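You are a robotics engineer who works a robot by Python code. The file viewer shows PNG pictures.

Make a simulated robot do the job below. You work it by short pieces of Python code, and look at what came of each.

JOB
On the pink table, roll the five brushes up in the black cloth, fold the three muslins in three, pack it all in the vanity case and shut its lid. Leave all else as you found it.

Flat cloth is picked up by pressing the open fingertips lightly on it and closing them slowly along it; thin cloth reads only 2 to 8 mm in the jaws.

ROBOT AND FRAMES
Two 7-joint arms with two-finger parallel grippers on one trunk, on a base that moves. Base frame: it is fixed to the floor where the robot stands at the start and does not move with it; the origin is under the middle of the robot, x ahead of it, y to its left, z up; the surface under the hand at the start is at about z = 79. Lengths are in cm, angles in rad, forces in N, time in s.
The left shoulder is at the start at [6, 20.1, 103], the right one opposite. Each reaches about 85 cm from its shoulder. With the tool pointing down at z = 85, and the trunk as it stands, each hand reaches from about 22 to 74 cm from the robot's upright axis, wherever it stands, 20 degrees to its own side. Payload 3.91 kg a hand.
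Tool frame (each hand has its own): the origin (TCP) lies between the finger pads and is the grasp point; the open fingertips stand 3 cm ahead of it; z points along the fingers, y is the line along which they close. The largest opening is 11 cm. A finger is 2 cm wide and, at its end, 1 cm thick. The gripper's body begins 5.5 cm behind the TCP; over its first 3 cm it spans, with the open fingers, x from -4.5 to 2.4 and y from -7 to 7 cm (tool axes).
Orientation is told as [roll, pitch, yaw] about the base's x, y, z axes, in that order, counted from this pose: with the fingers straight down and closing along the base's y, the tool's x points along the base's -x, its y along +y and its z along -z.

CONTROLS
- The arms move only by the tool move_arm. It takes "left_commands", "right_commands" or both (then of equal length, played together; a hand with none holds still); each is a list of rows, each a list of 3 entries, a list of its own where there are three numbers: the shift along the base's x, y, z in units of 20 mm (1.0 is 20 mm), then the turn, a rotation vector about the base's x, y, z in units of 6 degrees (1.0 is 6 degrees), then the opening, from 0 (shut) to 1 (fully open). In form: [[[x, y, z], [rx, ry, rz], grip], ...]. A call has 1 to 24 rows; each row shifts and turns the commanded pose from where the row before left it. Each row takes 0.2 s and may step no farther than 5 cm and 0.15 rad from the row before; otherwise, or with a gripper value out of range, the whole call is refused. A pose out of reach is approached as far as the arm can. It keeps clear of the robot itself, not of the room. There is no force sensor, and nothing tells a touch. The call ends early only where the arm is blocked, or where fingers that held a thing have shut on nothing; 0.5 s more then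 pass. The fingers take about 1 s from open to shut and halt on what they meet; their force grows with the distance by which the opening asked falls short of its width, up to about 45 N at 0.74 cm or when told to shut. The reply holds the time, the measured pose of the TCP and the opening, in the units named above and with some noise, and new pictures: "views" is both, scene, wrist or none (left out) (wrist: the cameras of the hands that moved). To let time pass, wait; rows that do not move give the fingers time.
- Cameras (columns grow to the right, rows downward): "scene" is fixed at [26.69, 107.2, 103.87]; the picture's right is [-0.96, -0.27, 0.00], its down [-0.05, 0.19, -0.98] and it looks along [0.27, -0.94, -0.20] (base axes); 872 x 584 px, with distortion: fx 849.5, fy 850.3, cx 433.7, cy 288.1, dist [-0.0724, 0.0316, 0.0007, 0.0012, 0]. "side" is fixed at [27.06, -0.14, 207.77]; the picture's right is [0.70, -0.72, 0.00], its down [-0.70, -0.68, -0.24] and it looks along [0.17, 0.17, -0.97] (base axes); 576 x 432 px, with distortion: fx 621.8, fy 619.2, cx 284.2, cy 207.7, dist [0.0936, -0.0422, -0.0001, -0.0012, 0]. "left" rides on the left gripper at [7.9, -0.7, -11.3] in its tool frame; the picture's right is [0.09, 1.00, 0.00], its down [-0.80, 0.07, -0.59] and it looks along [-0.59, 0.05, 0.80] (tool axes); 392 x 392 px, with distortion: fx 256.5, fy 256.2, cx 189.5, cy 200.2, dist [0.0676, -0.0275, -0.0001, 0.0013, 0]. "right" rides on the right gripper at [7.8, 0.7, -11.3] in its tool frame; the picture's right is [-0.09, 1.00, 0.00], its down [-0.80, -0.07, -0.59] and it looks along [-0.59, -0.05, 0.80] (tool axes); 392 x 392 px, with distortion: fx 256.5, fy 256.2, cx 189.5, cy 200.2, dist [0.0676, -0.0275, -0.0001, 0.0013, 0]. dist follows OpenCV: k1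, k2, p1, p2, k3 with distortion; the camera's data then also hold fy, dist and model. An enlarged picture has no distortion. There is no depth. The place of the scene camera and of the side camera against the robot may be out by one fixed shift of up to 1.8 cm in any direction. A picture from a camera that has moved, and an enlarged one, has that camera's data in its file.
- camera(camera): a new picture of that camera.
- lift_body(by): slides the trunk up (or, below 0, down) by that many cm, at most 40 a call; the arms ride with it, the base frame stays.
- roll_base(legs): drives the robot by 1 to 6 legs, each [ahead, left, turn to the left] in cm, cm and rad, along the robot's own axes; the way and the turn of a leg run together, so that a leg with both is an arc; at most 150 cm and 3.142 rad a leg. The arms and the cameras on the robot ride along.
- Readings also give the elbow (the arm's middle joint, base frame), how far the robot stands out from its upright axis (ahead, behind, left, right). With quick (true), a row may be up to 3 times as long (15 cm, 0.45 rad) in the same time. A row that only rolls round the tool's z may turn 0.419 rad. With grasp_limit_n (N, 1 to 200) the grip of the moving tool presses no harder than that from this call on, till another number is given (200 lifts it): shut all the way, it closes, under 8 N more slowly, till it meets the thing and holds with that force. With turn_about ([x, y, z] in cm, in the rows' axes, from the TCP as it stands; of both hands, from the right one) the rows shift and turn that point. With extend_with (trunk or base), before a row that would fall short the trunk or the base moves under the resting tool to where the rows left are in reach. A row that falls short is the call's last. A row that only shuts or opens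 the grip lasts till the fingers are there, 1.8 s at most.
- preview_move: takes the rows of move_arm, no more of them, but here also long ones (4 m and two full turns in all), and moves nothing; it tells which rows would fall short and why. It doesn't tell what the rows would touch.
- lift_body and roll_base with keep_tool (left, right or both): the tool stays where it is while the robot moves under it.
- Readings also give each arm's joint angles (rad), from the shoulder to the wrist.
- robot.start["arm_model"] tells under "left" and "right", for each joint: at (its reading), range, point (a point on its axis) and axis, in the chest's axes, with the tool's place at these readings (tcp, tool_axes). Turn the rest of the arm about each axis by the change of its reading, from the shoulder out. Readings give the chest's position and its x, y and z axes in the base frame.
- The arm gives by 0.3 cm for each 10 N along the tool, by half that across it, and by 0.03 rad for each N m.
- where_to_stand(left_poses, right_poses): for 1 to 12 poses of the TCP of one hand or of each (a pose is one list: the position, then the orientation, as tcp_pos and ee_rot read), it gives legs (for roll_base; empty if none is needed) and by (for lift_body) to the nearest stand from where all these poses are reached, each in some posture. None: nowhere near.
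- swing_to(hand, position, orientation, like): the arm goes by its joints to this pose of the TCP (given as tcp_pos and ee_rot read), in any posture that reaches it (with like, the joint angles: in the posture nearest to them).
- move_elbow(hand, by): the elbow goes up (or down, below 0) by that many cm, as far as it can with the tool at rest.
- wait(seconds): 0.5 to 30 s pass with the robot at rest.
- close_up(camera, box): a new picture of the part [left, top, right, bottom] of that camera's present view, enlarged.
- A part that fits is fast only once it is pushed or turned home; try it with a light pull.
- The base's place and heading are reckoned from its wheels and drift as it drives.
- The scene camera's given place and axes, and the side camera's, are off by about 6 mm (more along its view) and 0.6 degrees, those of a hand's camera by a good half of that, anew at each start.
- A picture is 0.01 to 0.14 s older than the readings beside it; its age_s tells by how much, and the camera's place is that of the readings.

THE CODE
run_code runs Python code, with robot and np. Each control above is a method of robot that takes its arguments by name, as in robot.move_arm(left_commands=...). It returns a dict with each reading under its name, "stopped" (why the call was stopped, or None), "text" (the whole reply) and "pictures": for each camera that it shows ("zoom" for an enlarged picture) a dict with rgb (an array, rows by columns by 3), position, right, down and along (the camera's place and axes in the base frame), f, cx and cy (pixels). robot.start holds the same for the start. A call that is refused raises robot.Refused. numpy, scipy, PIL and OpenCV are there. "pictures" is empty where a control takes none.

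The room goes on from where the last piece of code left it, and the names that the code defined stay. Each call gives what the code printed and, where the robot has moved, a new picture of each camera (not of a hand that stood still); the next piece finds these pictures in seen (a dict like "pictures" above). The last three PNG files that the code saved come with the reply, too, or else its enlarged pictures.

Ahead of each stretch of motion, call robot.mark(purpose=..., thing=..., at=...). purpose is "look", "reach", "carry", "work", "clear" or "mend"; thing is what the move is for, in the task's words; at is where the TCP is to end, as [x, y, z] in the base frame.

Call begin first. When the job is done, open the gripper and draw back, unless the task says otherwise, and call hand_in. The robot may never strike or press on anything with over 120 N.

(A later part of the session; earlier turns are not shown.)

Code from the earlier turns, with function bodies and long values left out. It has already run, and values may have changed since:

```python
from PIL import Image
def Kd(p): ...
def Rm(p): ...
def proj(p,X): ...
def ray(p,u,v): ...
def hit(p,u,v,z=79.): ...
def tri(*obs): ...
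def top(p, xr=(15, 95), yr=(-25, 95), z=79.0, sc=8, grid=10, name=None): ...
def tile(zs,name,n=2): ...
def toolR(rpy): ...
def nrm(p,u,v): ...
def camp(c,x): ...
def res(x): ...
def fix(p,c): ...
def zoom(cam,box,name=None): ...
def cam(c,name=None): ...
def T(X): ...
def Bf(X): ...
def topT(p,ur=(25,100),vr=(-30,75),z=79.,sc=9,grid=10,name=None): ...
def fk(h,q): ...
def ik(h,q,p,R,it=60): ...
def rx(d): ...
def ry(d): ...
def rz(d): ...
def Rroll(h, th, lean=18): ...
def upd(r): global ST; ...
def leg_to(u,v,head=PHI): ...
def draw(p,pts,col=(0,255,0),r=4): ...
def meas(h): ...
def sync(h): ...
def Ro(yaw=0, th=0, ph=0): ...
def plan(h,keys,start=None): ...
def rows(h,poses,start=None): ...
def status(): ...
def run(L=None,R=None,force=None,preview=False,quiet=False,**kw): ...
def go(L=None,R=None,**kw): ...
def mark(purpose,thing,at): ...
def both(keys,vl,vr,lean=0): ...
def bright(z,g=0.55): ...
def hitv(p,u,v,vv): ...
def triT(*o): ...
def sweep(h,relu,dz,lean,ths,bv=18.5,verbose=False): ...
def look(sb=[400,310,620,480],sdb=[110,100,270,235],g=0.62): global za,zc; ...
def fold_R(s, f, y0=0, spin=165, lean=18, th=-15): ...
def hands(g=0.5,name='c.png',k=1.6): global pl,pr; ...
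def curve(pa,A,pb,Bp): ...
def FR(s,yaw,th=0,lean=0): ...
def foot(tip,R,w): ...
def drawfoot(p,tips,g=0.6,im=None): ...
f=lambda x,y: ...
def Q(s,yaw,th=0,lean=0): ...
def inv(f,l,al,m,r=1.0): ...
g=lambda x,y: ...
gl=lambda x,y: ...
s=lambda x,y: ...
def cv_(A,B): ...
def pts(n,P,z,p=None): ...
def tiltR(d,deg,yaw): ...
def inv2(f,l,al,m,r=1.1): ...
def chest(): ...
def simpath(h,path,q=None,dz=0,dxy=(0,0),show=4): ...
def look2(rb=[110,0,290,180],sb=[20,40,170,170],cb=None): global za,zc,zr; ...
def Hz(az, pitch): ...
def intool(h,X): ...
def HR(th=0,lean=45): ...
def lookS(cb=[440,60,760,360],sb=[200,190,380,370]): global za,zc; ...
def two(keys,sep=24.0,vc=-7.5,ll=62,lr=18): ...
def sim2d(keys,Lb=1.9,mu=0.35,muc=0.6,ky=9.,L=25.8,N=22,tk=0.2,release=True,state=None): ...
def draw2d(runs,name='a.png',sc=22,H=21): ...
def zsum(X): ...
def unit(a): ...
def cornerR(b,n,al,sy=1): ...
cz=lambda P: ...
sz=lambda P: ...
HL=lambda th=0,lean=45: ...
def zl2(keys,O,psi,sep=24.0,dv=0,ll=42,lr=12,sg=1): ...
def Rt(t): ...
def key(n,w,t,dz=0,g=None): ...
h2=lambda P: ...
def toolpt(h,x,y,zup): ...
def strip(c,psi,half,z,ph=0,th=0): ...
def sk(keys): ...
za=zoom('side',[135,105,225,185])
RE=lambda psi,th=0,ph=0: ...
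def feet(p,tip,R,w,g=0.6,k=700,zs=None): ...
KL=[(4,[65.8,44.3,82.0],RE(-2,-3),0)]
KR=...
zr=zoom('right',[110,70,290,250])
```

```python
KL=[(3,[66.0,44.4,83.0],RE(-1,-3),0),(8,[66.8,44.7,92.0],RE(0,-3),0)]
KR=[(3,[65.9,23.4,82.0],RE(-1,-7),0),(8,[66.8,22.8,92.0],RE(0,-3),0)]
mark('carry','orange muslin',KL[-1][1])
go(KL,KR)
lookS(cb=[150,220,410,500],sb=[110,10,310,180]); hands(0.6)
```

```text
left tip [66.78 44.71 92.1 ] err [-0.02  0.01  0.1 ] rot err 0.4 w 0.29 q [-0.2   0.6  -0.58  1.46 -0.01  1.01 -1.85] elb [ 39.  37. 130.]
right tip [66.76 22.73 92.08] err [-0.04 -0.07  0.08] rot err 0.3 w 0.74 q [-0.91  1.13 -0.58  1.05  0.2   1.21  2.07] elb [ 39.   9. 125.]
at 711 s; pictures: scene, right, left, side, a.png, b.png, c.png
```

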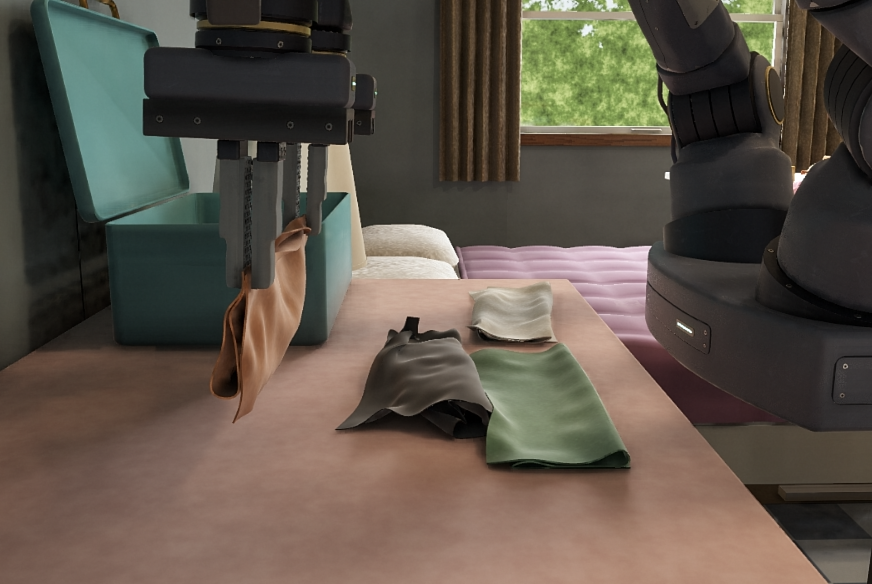

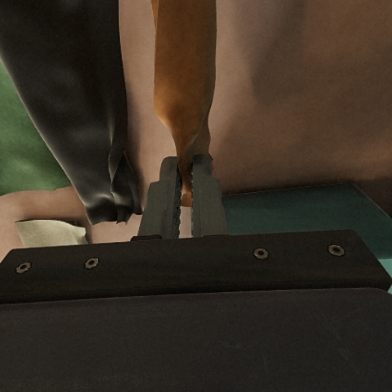

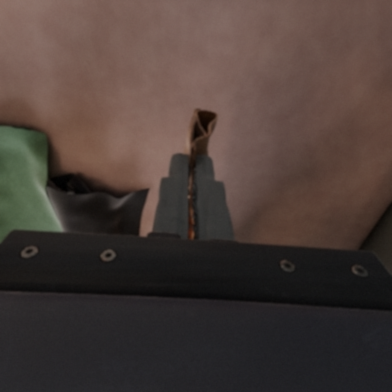

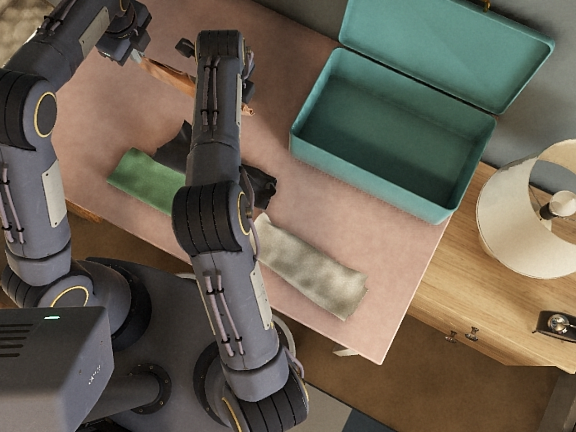

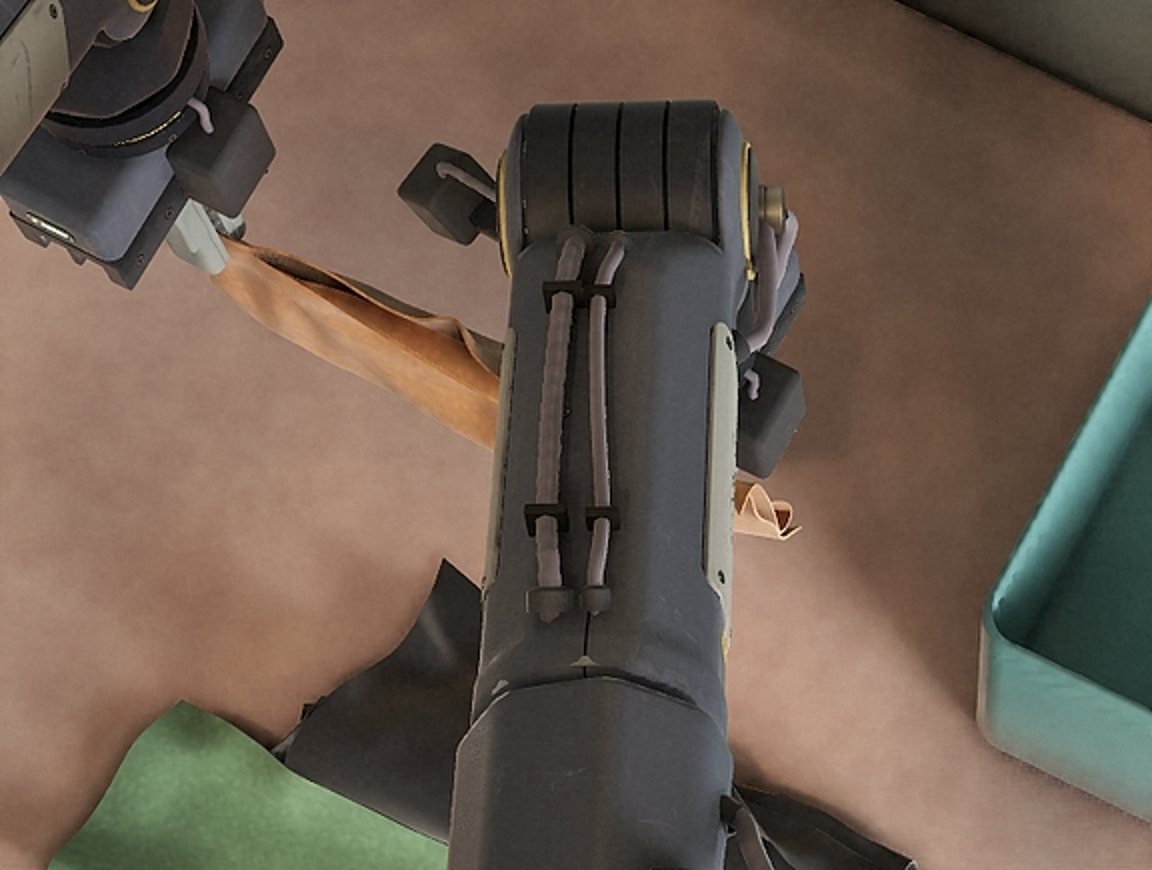

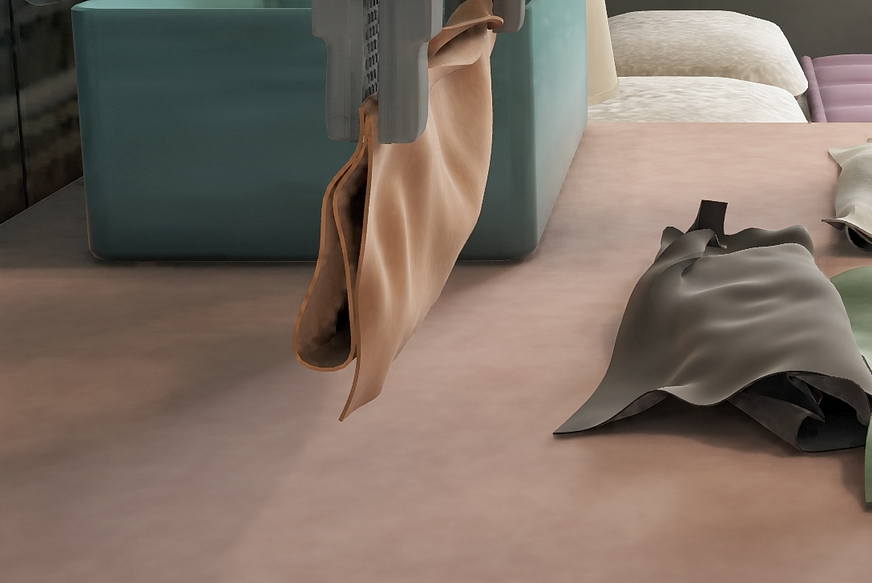

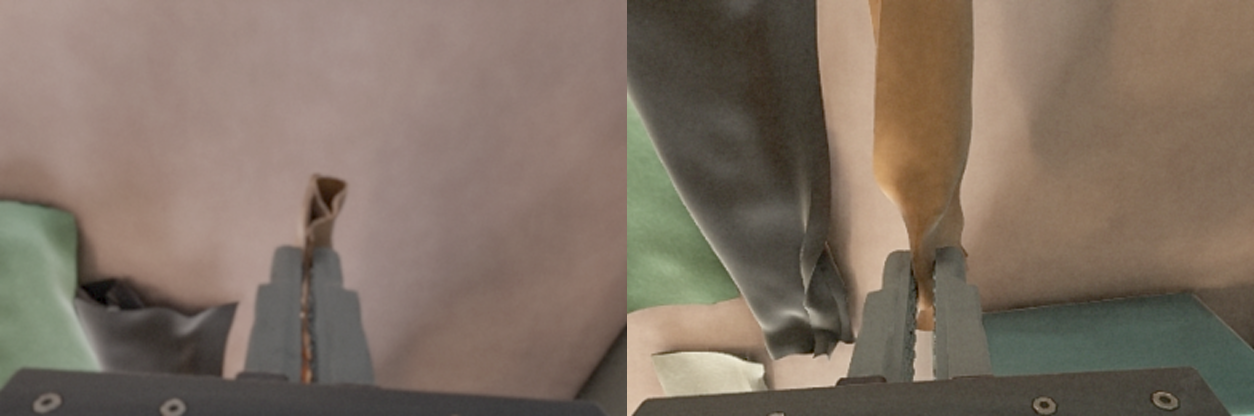

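```python
def ek(keys,sep,ll=4,lr=0):
    KL=[];KR=[]
    for k in keys:
        n,u,v,z,th=k[:5]; o=k[5] if len(k)>5 else {}
        s=o.get('sep',sep); g=o.get('g',0); psi=o.get('psi',0); ey=np.array([-np.sin(np.radians(psi)),np.cos(np.radians(psi))]); c=np.array([u,v])
        KL.append((n,[*(c+ey*s/2),z],RE(psi,th,o.get('ll',ll)),g)); KR.append((n,[*(c-ey*s/2),z],RE(psi,th,-o.get('lr',lr)),g))
    return KL,KR
def clear_case(h,path,show=True):
    # smallest distance of the gripper's boxes (fingers, rail, bump, camera) to the case's walls and lid
    def box(x,y,z,n=5): return np.array([[a,b,-c] for a in np.linspace(*x,n) for b in np.linspace(*y,n+2) for c in np.linspace(*z,n)])
    out=[]
    for p,R,g in path:
        P=np.vstack([box((-1,1),(-g/2-1.1,g/2+1.1),(0,3)),box((-1.2,1.2),(-g/2-1.7,g/2+1.7),(3,8.5)),box((-2.5,2.6),(-5.8,5.8),(8.5,15.5),7),box((-4.6,-2.4),(-2,2),(10,16)),box((6.0,10.3),(-2.2,2.2),(13,18)),box((-3.8,6),(-3.8,3.8),(15.5,20))])
        W=np.array(p)+P@R.T
        def dbox(lo,hi): return np.linalg.norm(np.maximum(0,np.maximum(np.array(lo)-W,W-np.array(hi))),axis=1).min()
        d=[dbox((66.7,-24.4,79),(67.2,11.1,91.5)),dbox((87.9,-24.4,79),(88.4,11.1,91.5)),dbox((66.7,10.6,79),(88.4,11.1,91.5)),dbox((66.7,-24.4,79),(88.4,-23.9,91.5))]
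        a=np.radians(13); s=(W[:,0]-88.4)*np.sin(a)+(W[:,2]-91.5)*np.cos(a); n=-(W[:,0]-88.4)*np.cos(a)+(W[:,2]-91.5)*np.sin(a)
        m=(s>0)&(s<23)&(W[:,1]<12)&(W[:,1]>-25); d.append(n[m].min() if m.any() else 99)
        out.append(d)
    out=np.array(out)
    if show: print(h,'clearance front/back/left/right/lid',out.min(0).round(1),'rows',out.argmin(0))
    return out
K=ek([(4,67.5,31.5,100.5,-6),(4,71,20,104,-12),(7,81,-3.5,103.5,-20),(4,83.5,-6.4,97,-20),(4,84.8,-6.4,90.2,-20)],22.0)
Kb=ek([(3,84.0,-6.4,87.6,-20),(4,81.5,-6.4,85.0,-22),(4,79.3,-6.4,82.0,-25),(3,78.3,-6.4,81.7,-25,dict(g=1.6)),(2,77.2,-6.4,83.5,-22,dict(g=2)),(4,77,-6.4,95,-10,dict(g=3))],22.0)
for h,a,b in(('left',K[0],Kb[0]),('right',K[1],Kb[1])):
    P=plan(h,a+b); simpath(h,P,show=5); clear_case(h,P)
go(K[0]+Kb[0],K[1]+Kb[1],preview=True)
```

```text
4 [ 68.  41. 102.] q [-0.3   0.44 -0.56  1.37 -0.01  1.2  -1.8 ] e 0.000 elb [ 35.  37. 133.] wr [ 65.  42. 125.]
9 [ 74.  24. 104.] q [-0.58  0.6  -0.51  1.26 -0.03  1.13 -1.44] e 0.000 elb [ 38.  30. 133.] wr [ 68.  25. 127.]
14 [ 81.   8. 104.] q [-0.67  0.99 -0.47  0.78  0.01  1.2  -1.21] e 0.000 elb [ 44.  20. 126.] wr [ 73.   9. 126.]
19 [84.  5. 95.] q [-0.61  1.18 -0.45  0.68  0.03  1.11 -1.18] e 0.001 elb [ 47.  18. 121.] wr [ 76.   6. 117.]
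24 [84.  5. 88.] q [-0.59  1.25 -0.44  0.75  0.04  0.96 -1.18] e 0.000 elb [ 48.  17. 119.] wr [ 76.   6. 110.]
29 [82.  5. 85.] q [-0.65  1.2  -0.46  1.02  0.02  0.73 -1.15] e 0.001 elb [ 47.  16. 121.] wr [ 73.   6. 107.]
34 [79.  5. 82.] q [-0.71  1.19 -0.49  1.21  0.02  0.52 -1.1 ] e 0.000 elb [ 45.  15. 121.] wr [ 69.   6. 103.]
39 [77.  5. 86.] q [-0.71  1.11 -0.46  1.18  0.03  0.72 -1.13] e 0.000 elb [ 44.  17. 123.] wr [ 69.   6. 108.]
42 [77.  5. 95.] q [-0.67  1.07 -0.43  0.88  0.05  1.19 -1.16] e 0.000 elb [ 45.  18. 124.] wr [ 73.   6. 118.]
left clearance front/back/left/right/lid [ 0.2  2.   0.8 24.6  2.8] rows [36 22 36 32 23]
4 [ 68.  19. 102.] q [-0.97  0.96 -0.64  1.02  0.13  1.34  2.06] e 0.000 elb [ 37.   5. 129.] wr [ 65.  19. 125.]
9 [ 74.   2. 104.] q [-0.79  0.73 -0.72  1.2   0.05  1.17  1.76] e 0.000 elb [ 38.  -4. 132.] wr [ 68.   2. 127.]
14 [ 81. -14. 104.] q [-0.41  0.72 -0.68  1.02  0.12  1.11  1.43] e 0.000 elb [ 42. -11. 129.] wr [ 73. -15. 126.]
19 [ 84. -17.  95.] q [-0.26  0.85 -0.62  1.01  0.19  0.97  1.35] e 0.000 elb [ 46. -12. 125.] wr [ 76. -17. 117.]
24 [ 84. -17.  88.] q [-0.21  0.94 -0.59  1.07  0.22  0.82  1.32] e 0.000 elb [ 48. -12. 123.] wr [ 76. -17. 110.]
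29 [ 82. -17.  85.] q [-0.22  0.89 -0.57  1.29  0.23  0.61  1.27] e 0.001 elb [ 47. -12. 124.] wr [ 73. -17. 107.]
34 [ 79. -17.  82.] q [-0.19  0.86 -0.52  1.47  0.25  0.39  1.21] e 0.000 elb [ 47. -13. 125.] wr [ 69. -17. 103.]
39 [ 77. -17.  86.] q [-0.28  0.8  -0.61  1.44  0.21  0.61  1.27] e 0.000 elb [ 45. -12. 127.] wr [ 69. -17. 108.]
42 [ 77. -17.  95.] q [-0.33  0.77 -0.68  1.16  0.15  1.09  1.35] e 0.000 elb [ 44. -11. 128.] wr [ 73. -17. 118.]
right clearance front/back/left/right/lid [ 0.3  2.1 10.6  1.9  2.9] rows [36 22  0 32 23]
left rows 43 max step 4.39 0.052
right rows 43 max step 4.39 0.052
every row is in reach
at 711 s; pictures: scene, side
```

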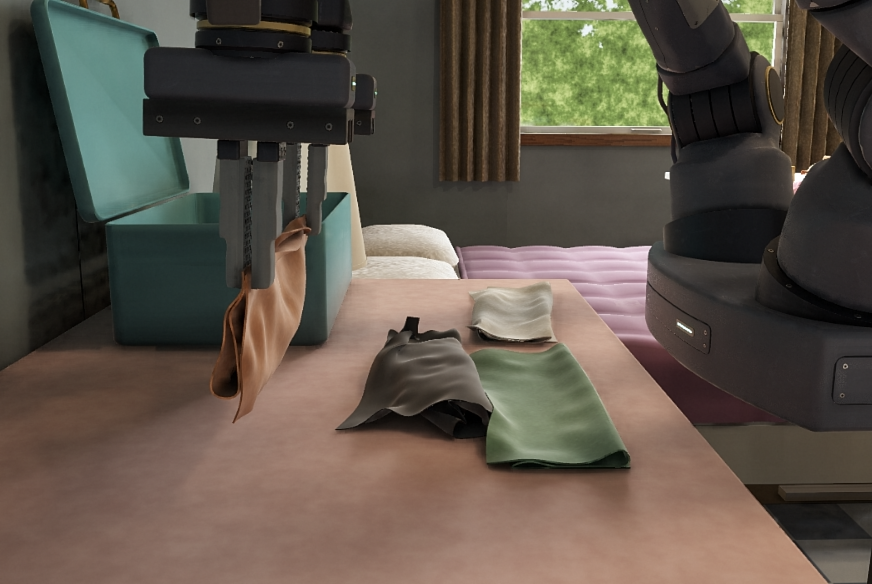

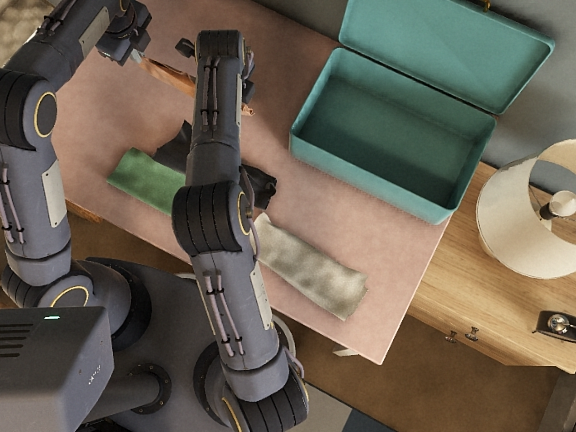

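```python
K=ek([(4,67.5,31.5,100.5,-6),(4,71,20,104,-12),(8,81,-3.7,103.5,-20),(4,83.5,-6.6,97,-20),(4,84.6,-6.6,90.2,-20)],22.0,ll=3)
mark('carry','orange muslin',K[0][-1][1])
go(*K)
lookS(cb=[0,0,436,292],sb=[270,20,530,240]); hands(0.5)
```

```text
left tip [84.65  4.43 90.21] err [0.05 0.03 0.01] rot err 0.1 w 0.29 q [-0.58  1.32 -0.47  0.59  0.05  1.07 -1.16] elb [ 48.  17. 117.]
right tip [ 84.65 -17.68  90.26] err [ 0.05 -0.08  0.06] rot err 0.2 w 0.73 q [-0.17  0.96 -0.59  0.99  0.23  0.88  1.3 ] elb [ 48. -11. 123.]
at 717 s; pictures: scene, right, left, side, a.png, b.png, c.png
```

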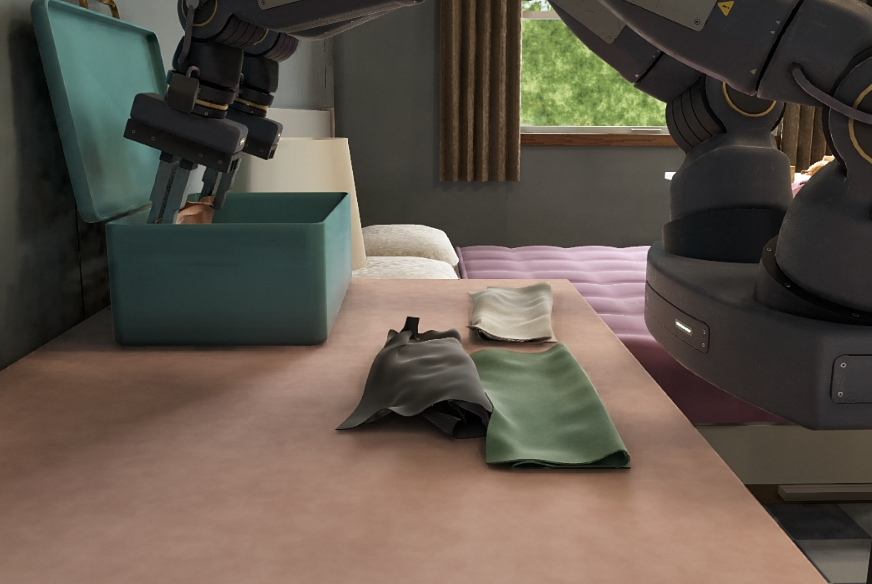

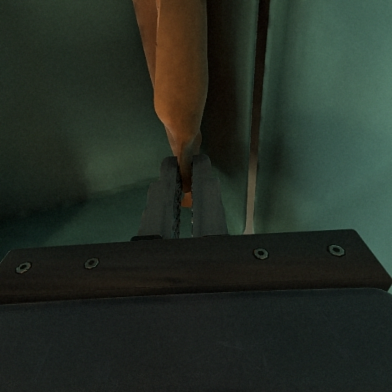

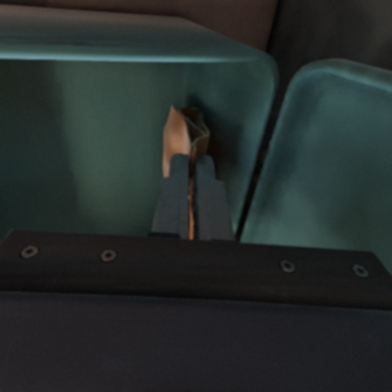

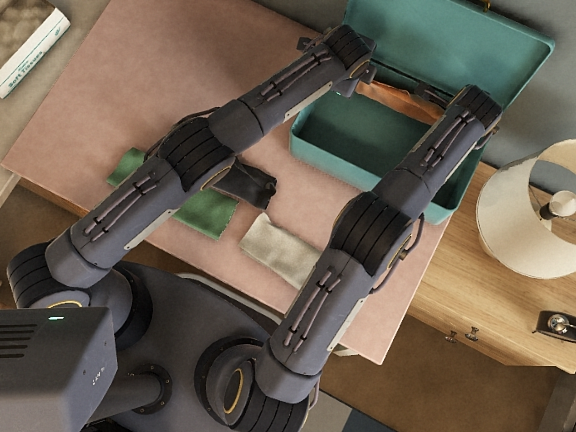

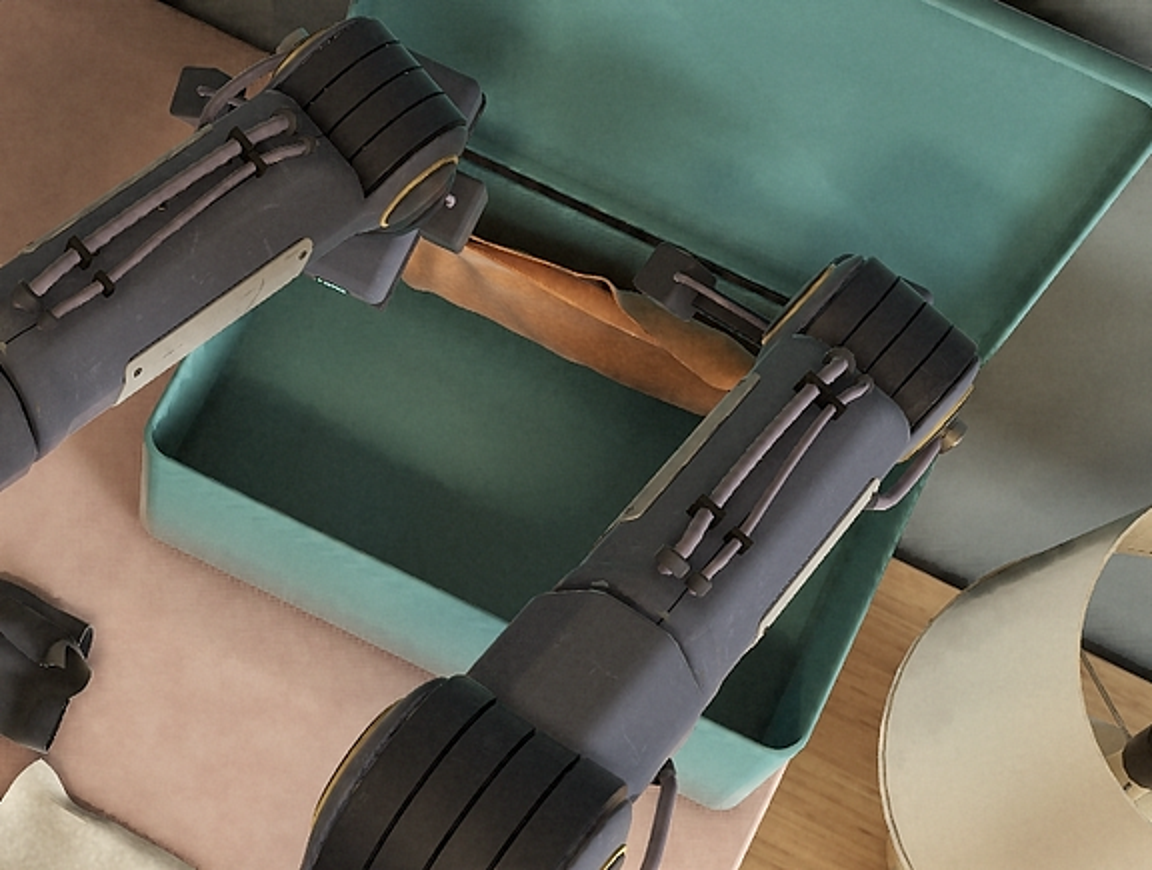

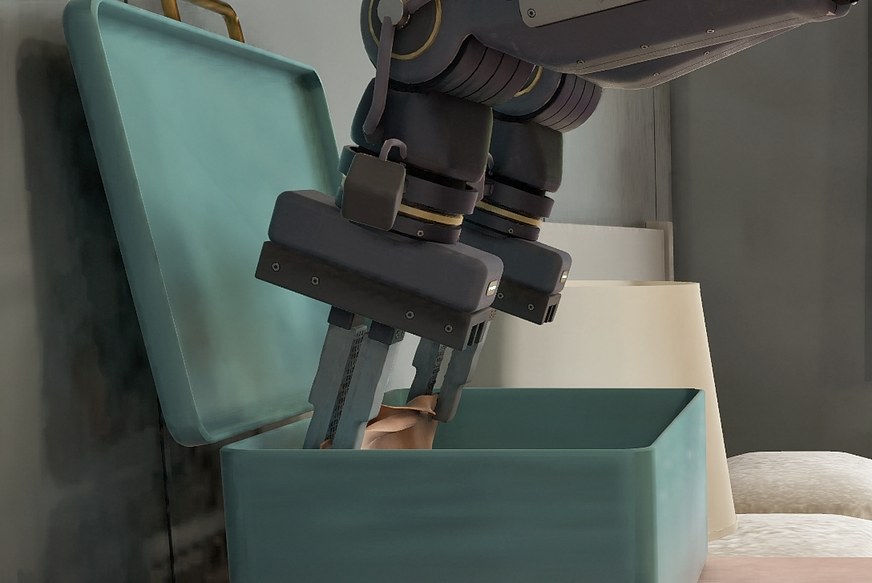

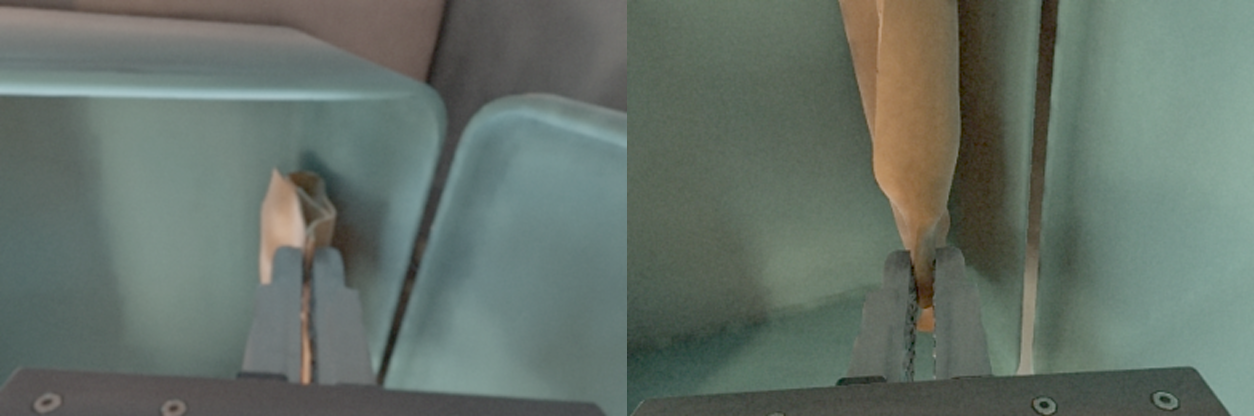

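```python
def hitu(p,u,v,uu):
    o,r=ray(p,u,v); o=T(o); r=T(r); return o+r*(uu-o[0])/r[0]
print([hitu(za,a/2,b/2,85.0).round(1) for a,b in[(410,283),(560,352),(700,412)]])
Kb=ek([(3,84.3,-6.6,88.2,-20,dict(sep=22.6)),(3,82.8,-6.6,86.5,-19),(4,80.2,-6.6,84.0,-17),(4,78.4,-6.6,81.6,-14)],22.6,ll=0)
Kc=ek([(3,77.7,-6.6,81.7,-13,dict(g=1.8)),(2,76.9,-6.6,83.6,-10,dict(g=2.2)),(4,76.5,-6.6,95,-5,dict(g=3))],22.6,ll=0)
for h,a,b in(('left',Kb[0],Kc[0]),('right',Kb[1],Kc[1])):
    P=plan(h,a+b); simpath(h,P,show=5); c=clear_case(h,P); assert c.min()>0.9
mark('carry','orange muslin',Kb[0][-1][1])
go(*Kb)
lookS(cb=[0,0,436,292],sb=[270,20,530,240]); hands(0.5)
```

```text
[array([85. ,  3.7, 82.5]), array([85. , -5.3, 82.8]), array([ 85. , -13.3,  83.5])]
4 [83.  5. 87.] q [-0.63  1.27 -0.5   0.78  0.03  0.97 -1.13] e 0.000 elb [ 48.  16. 118.] wr [ 76.   5. 109.]
9 [80.  5. 84.] q [-0.66  1.25 -0.49  0.95  0.03  0.87 -1.12] e 0.000 elb [ 47.  15. 119.] wr [ 73.   5. 106.]
14 [78.  5. 82.] q [-0.66  1.26 -0.47  1.    0.05  0.86 -1.12] e 0.000 elb [ 47.  15. 119.] wr [ 73.   5. 104.]
19 [77.  5. 86.] q [-0.66  1.2  -0.46  0.94  0.06  1.05 -1.14] e 0.000 elb [ 46.  16. 121.] wr [ 73.   5. 109.]
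22 [76.  5. 95.] q [-0.66  1.14 -0.45  0.73  0.06  1.37 -1.15] e 0.000 elb [ 46.  17. 122.] wr [ 74.   5. 118.]
left clearance front/back/left/right/lid [ 2.2  2.3  2.2 24.   3. ] rows [16  0 13 12  1]
4 [ 83. -18.  87.] q [-0.21  0.93 -0.6   1.12  0.22  0.79  1.3 ] e 0.000 elb [ 48. -12. 123.] wr [ 76. -18. 109.]
9 [ 80. -18.  84.] q [-0.21  0.91 -0.59  1.26  0.22  0.71  1.28] e 0.000 elb [ 48. -12. 124.] wr [ 73. -18. 106.]
14 [ 78. -18.  82.] q [-0.21  0.93 -0.59  1.3   0.22  0.7   1.28] e 0.000 elb [ 48. -12. 123.] wr [ 73. -18. 104.]
19 [ 77. -18.  86.] q [-0.25  0.88 -0.63  1.25  0.18  0.9   1.31] e 0.000 elb [ 47. -12. 125.] wr [ 73. -18. 109.]
22 [ 76. -18.  95.] q [-0.3   0.81 -0.67  1.07  0.14  1.22  1.35] e 0.000 elb [ 45. -12. 127.] wr [ 74. -18. 118.]
right clearance front/back/left/right/lid [ 2.2  2.3 18.3  1.4  3. ] rows [16  0 13 12  2]
left tip [78.44  4.69 81.67] err [ 0.04 -0.01  0.07] rot err 0.5 w 0.29 q [-0.64  1.31 -0.46  0.91  0.03  0.89 -1.11] elb [ 47.  16. 118.]
right tip [ 78.39 -17.94  81.7 ] err [-0.01 -0.04  0.1 ] rot err 0.2 w 0.73 q [-0.16  0.96 -0.57  1.25  0.24  0.7   1.25] elb [ 48. -11. 122.]
at 720 s; pictures: scene, right, left, side, a.png, b.png, c.png
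```

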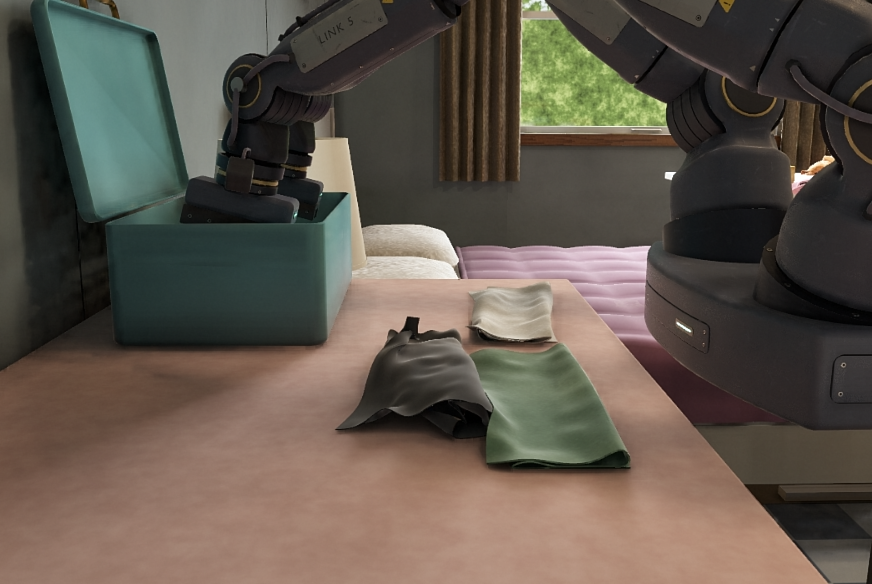

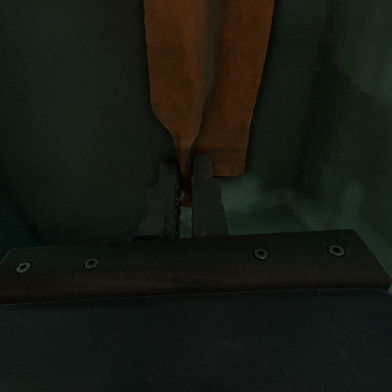

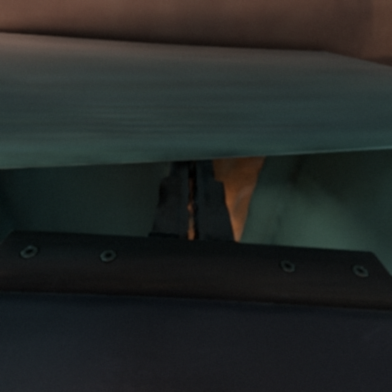

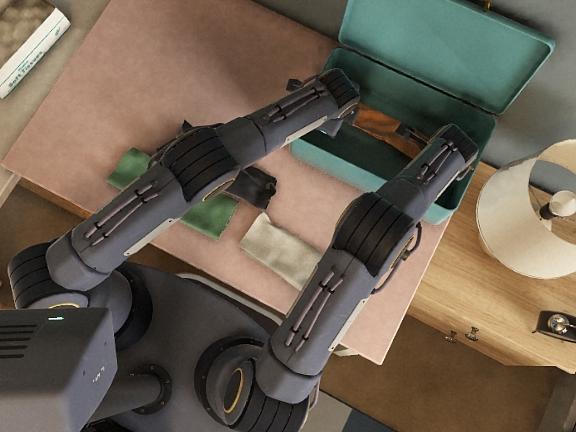

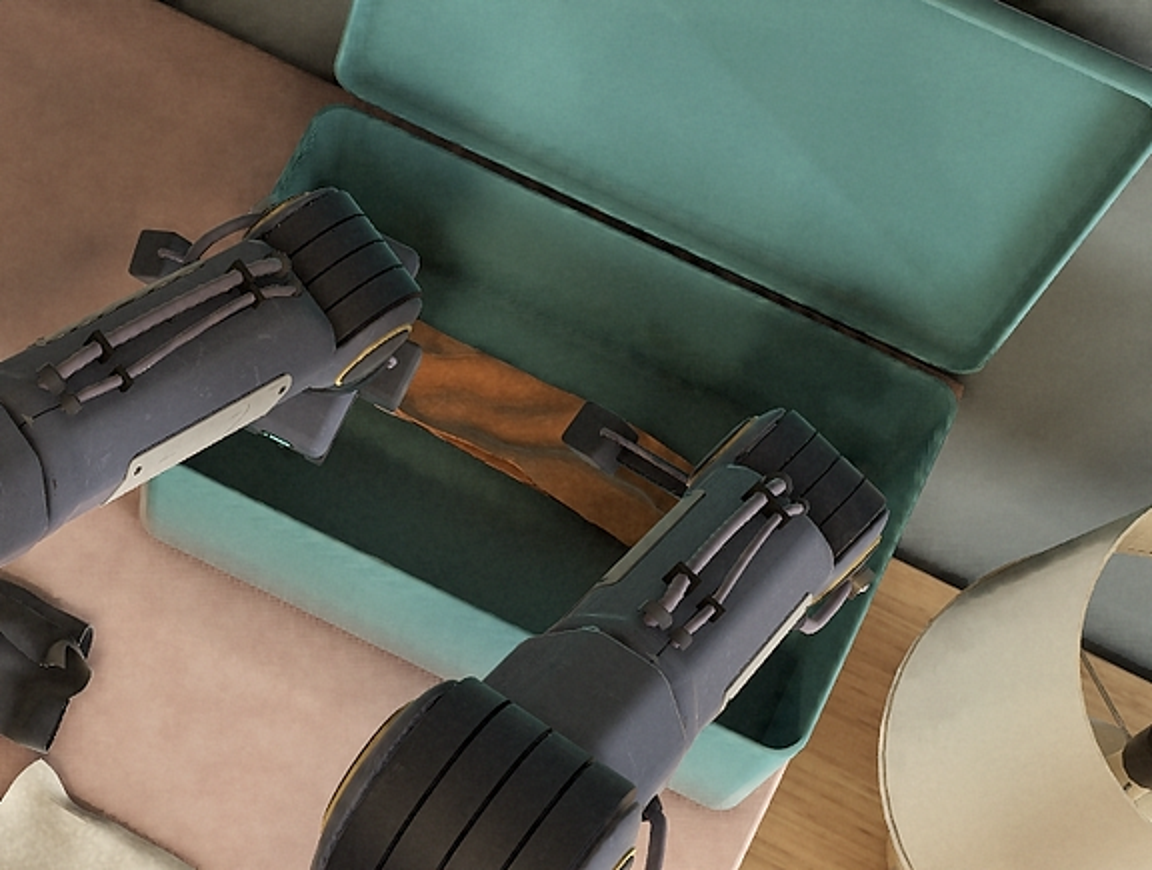

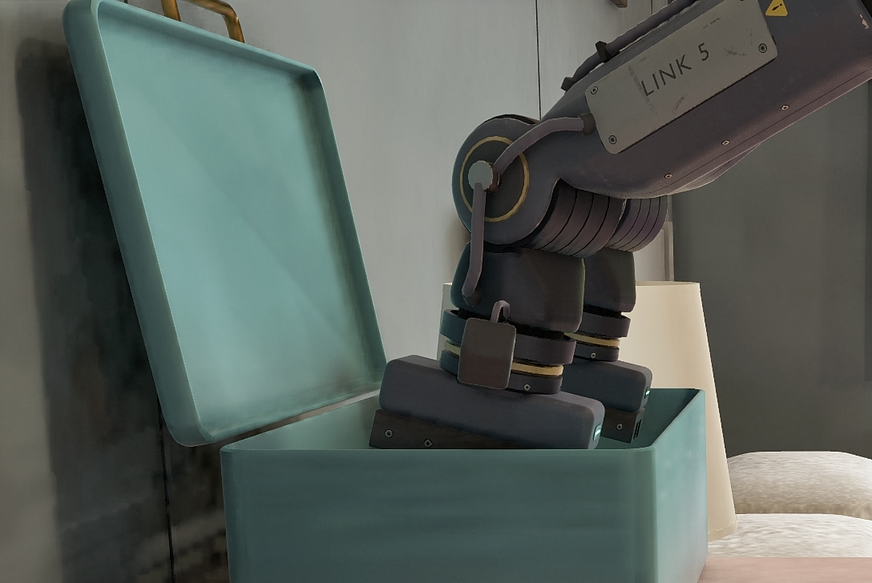

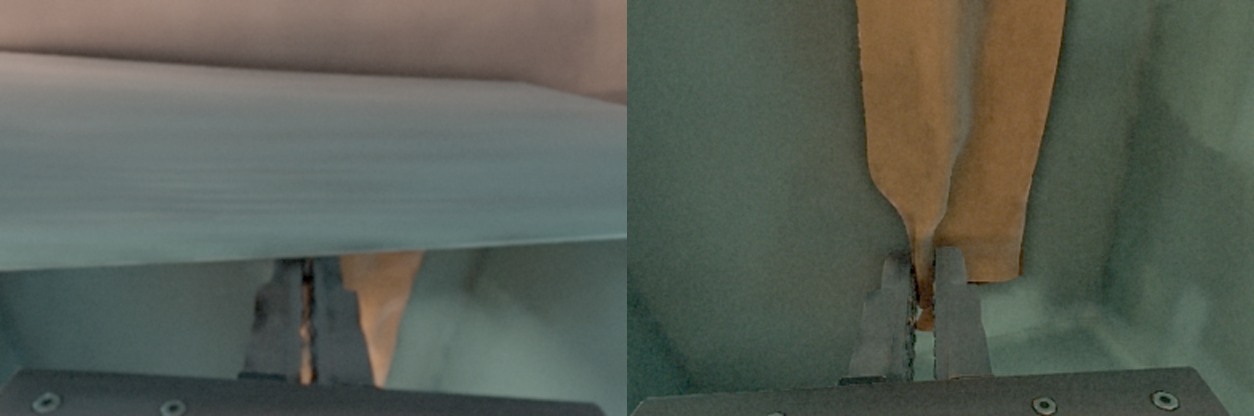

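```python
pr=cam('right')
pts('far edge R',[(245,175),(250,125),(262,75),(275,5)],80.0,pr)
pts('near edge R',[(150,105),(143,5)],82.0,pr)
za=zoom('side',[345,95,435,165]); Image.fromarray(bright(za,0.5)).resize((1152,870),Image.BICUBIC).save('a.png')
zr=zoom('right',[130,0,330,200]); Image.fromarray(bright(zr,0.45)).resize((784,784),Image.BICUBIC).save('c.png')
```

```text
far edge R [(83.1, -20.4), (83.3, -16.5), (83.8, -13.5), (84.3, -10.2)]
near edge R [(76.6, -13.6), (77.1, -9.6)]
at 720 s; pictures: a.png, c.png
```

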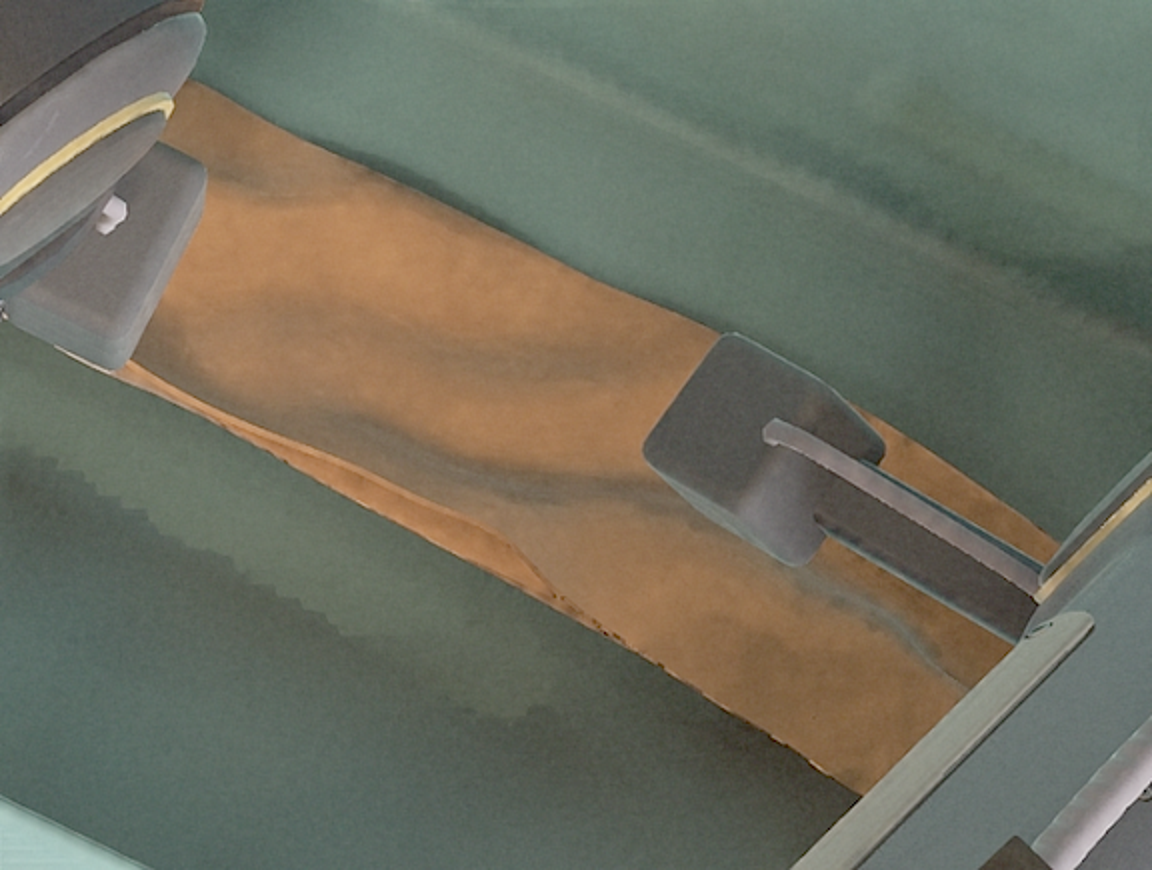

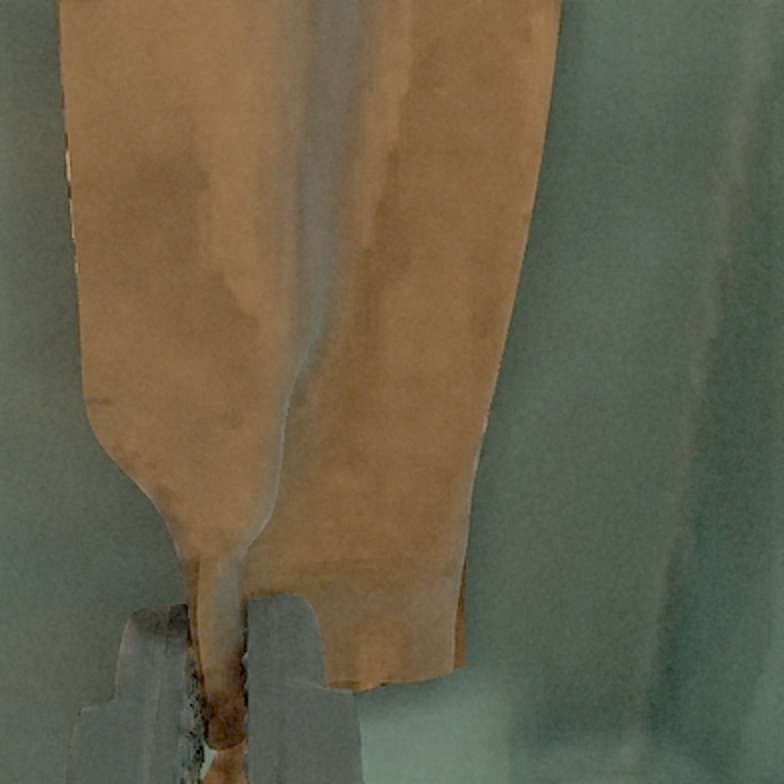

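```python
Kc=ek([(1,78.2,-6.6,81.3,-14,dict(g=0)),(4,77.3,-6.6,81.4,-13,dict(g=2.8)),(2,76.6,-6.6,83.6,-10,dict(g=3.0)),(4,75.5,-6.6,95.0,-5,dict(g=3.4))],22.6,ll=0)
for h,a in(('left',Kc[0]),('right',Kc[1])):
    P=plan(h,a); c=clear_case(h,P); assert c.min()>0.9
Kd_=ek([(5,62,-5,96,0,dict(g=4.0,sep=21.5)),(6,51.2,-3.3,86,4,dict(g=4.2,sep=21,psi=-4))],21,ll=0)
for h,a,b in(('left',Kc[0],Kd_[0]),('right',Kc[1],Kd_[1])):
    P=plan(h,a+b); simpath(h,P,show=5); c=clear_case(h,P); assert c.min()>0.9
PL=plan('left',Kc[0]+Kd_[0]); PR=plan('right',Kc[1]+Kd_[1])
mark('clear','orange muslin',Kc[0][-1][1]); run(PL[:11],PR[:11],quiet=True)
lookS(cb=[0,0,436,292],sb=[270,20,530,240]); hands(0.5)
```

```text
left clearance front/back/left/right/lid [ 1.8  6.1  1.9 24.   7.4] rows [4 0 0 0 0]
right clearance front/back/left/right/lid [ 1.8  6.1 18.3  1.4  7.4] rows [4 0 0 0 0]
4 [77.  5. 81.] q [-0.66  1.24 -0.46  1.03  0.03  0.86 -1.11] e 0.000 elb [ 47.  15. 119.] wr [ 72.   5. 104.]
9 [76.  5. 93.] q [-0.68  1.12 -0.44  0.84  0.04  1.27 -1.14] e 0.000 elb [ 45.  17. 123.] wr [ 73.   5. 117.]
14 [65.  5. 96.] q [-0.85  0.85 -0.45  1.29  0.03  1.21 -1.07] e 0.000 elb [ 38.  19. 130.] wr [ 64.   5. 119.]
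19 [54.  7. 89.] q [-0.95  0.76 -0.43  1.73  0.04  0.93 -1.04] e 0.000 elb [ 35.  20. 132.] wr [ 55.   7. 113.]
21 [52.  7. 86.] q [-0.94  0.79 -0.4   1.82  0.05  0.84 -1.05] e 0.000 elb [ 36.  20. 132.] wr [ 54.   7. 109.]
left clearance front/back/left/right/lid [ 1.8  6.1  1.9 24.   7.4] rows [4 0 0 0 0]
4 [ 77. -18.  81.] q [-0.21  0.92 -0.59  1.33  0.22  0.7   1.27] e 0.000 elb [ 48. -12. 123.] wr [ 72. -18. 104.]
9 [ 76. -18.  93.] q [-0.31  0.79 -0.68  1.16  0.14  1.12  1.35] e 0.000 elb [ 45. -12. 127.] wr [ 73. -18. 117.]
14 [ 65. -16.  96.] q [-0.55  0.53 -0.77  1.55  0.01  1.11  1.43] e 0.000 elb [ 36. -12. 133.] wr [ 64. -16. 119.]
19 [ 53. -14.  89.] q [-0.69  0.4  -0.84  2.02 -0.09  0.84  1.57] e 0.000 elb [ 32. -13. 134.] wr [ 54. -14. 113.]
21 [ 50. -14.  86.] q [-0.67  0.44 -0.83  2.13 -0.06  0.73  1.58] e 0.000 elb [ 33. -13. 134.] wr [ 52. -14. 109.]
right clearance front/back/left/right/lid [ 1.8  6.1 18.3  1.4  7.4] rows [4 0 0 0 0]
at 723 s; pictures: scene, right, left, side, a.png, b.png, c.png
```

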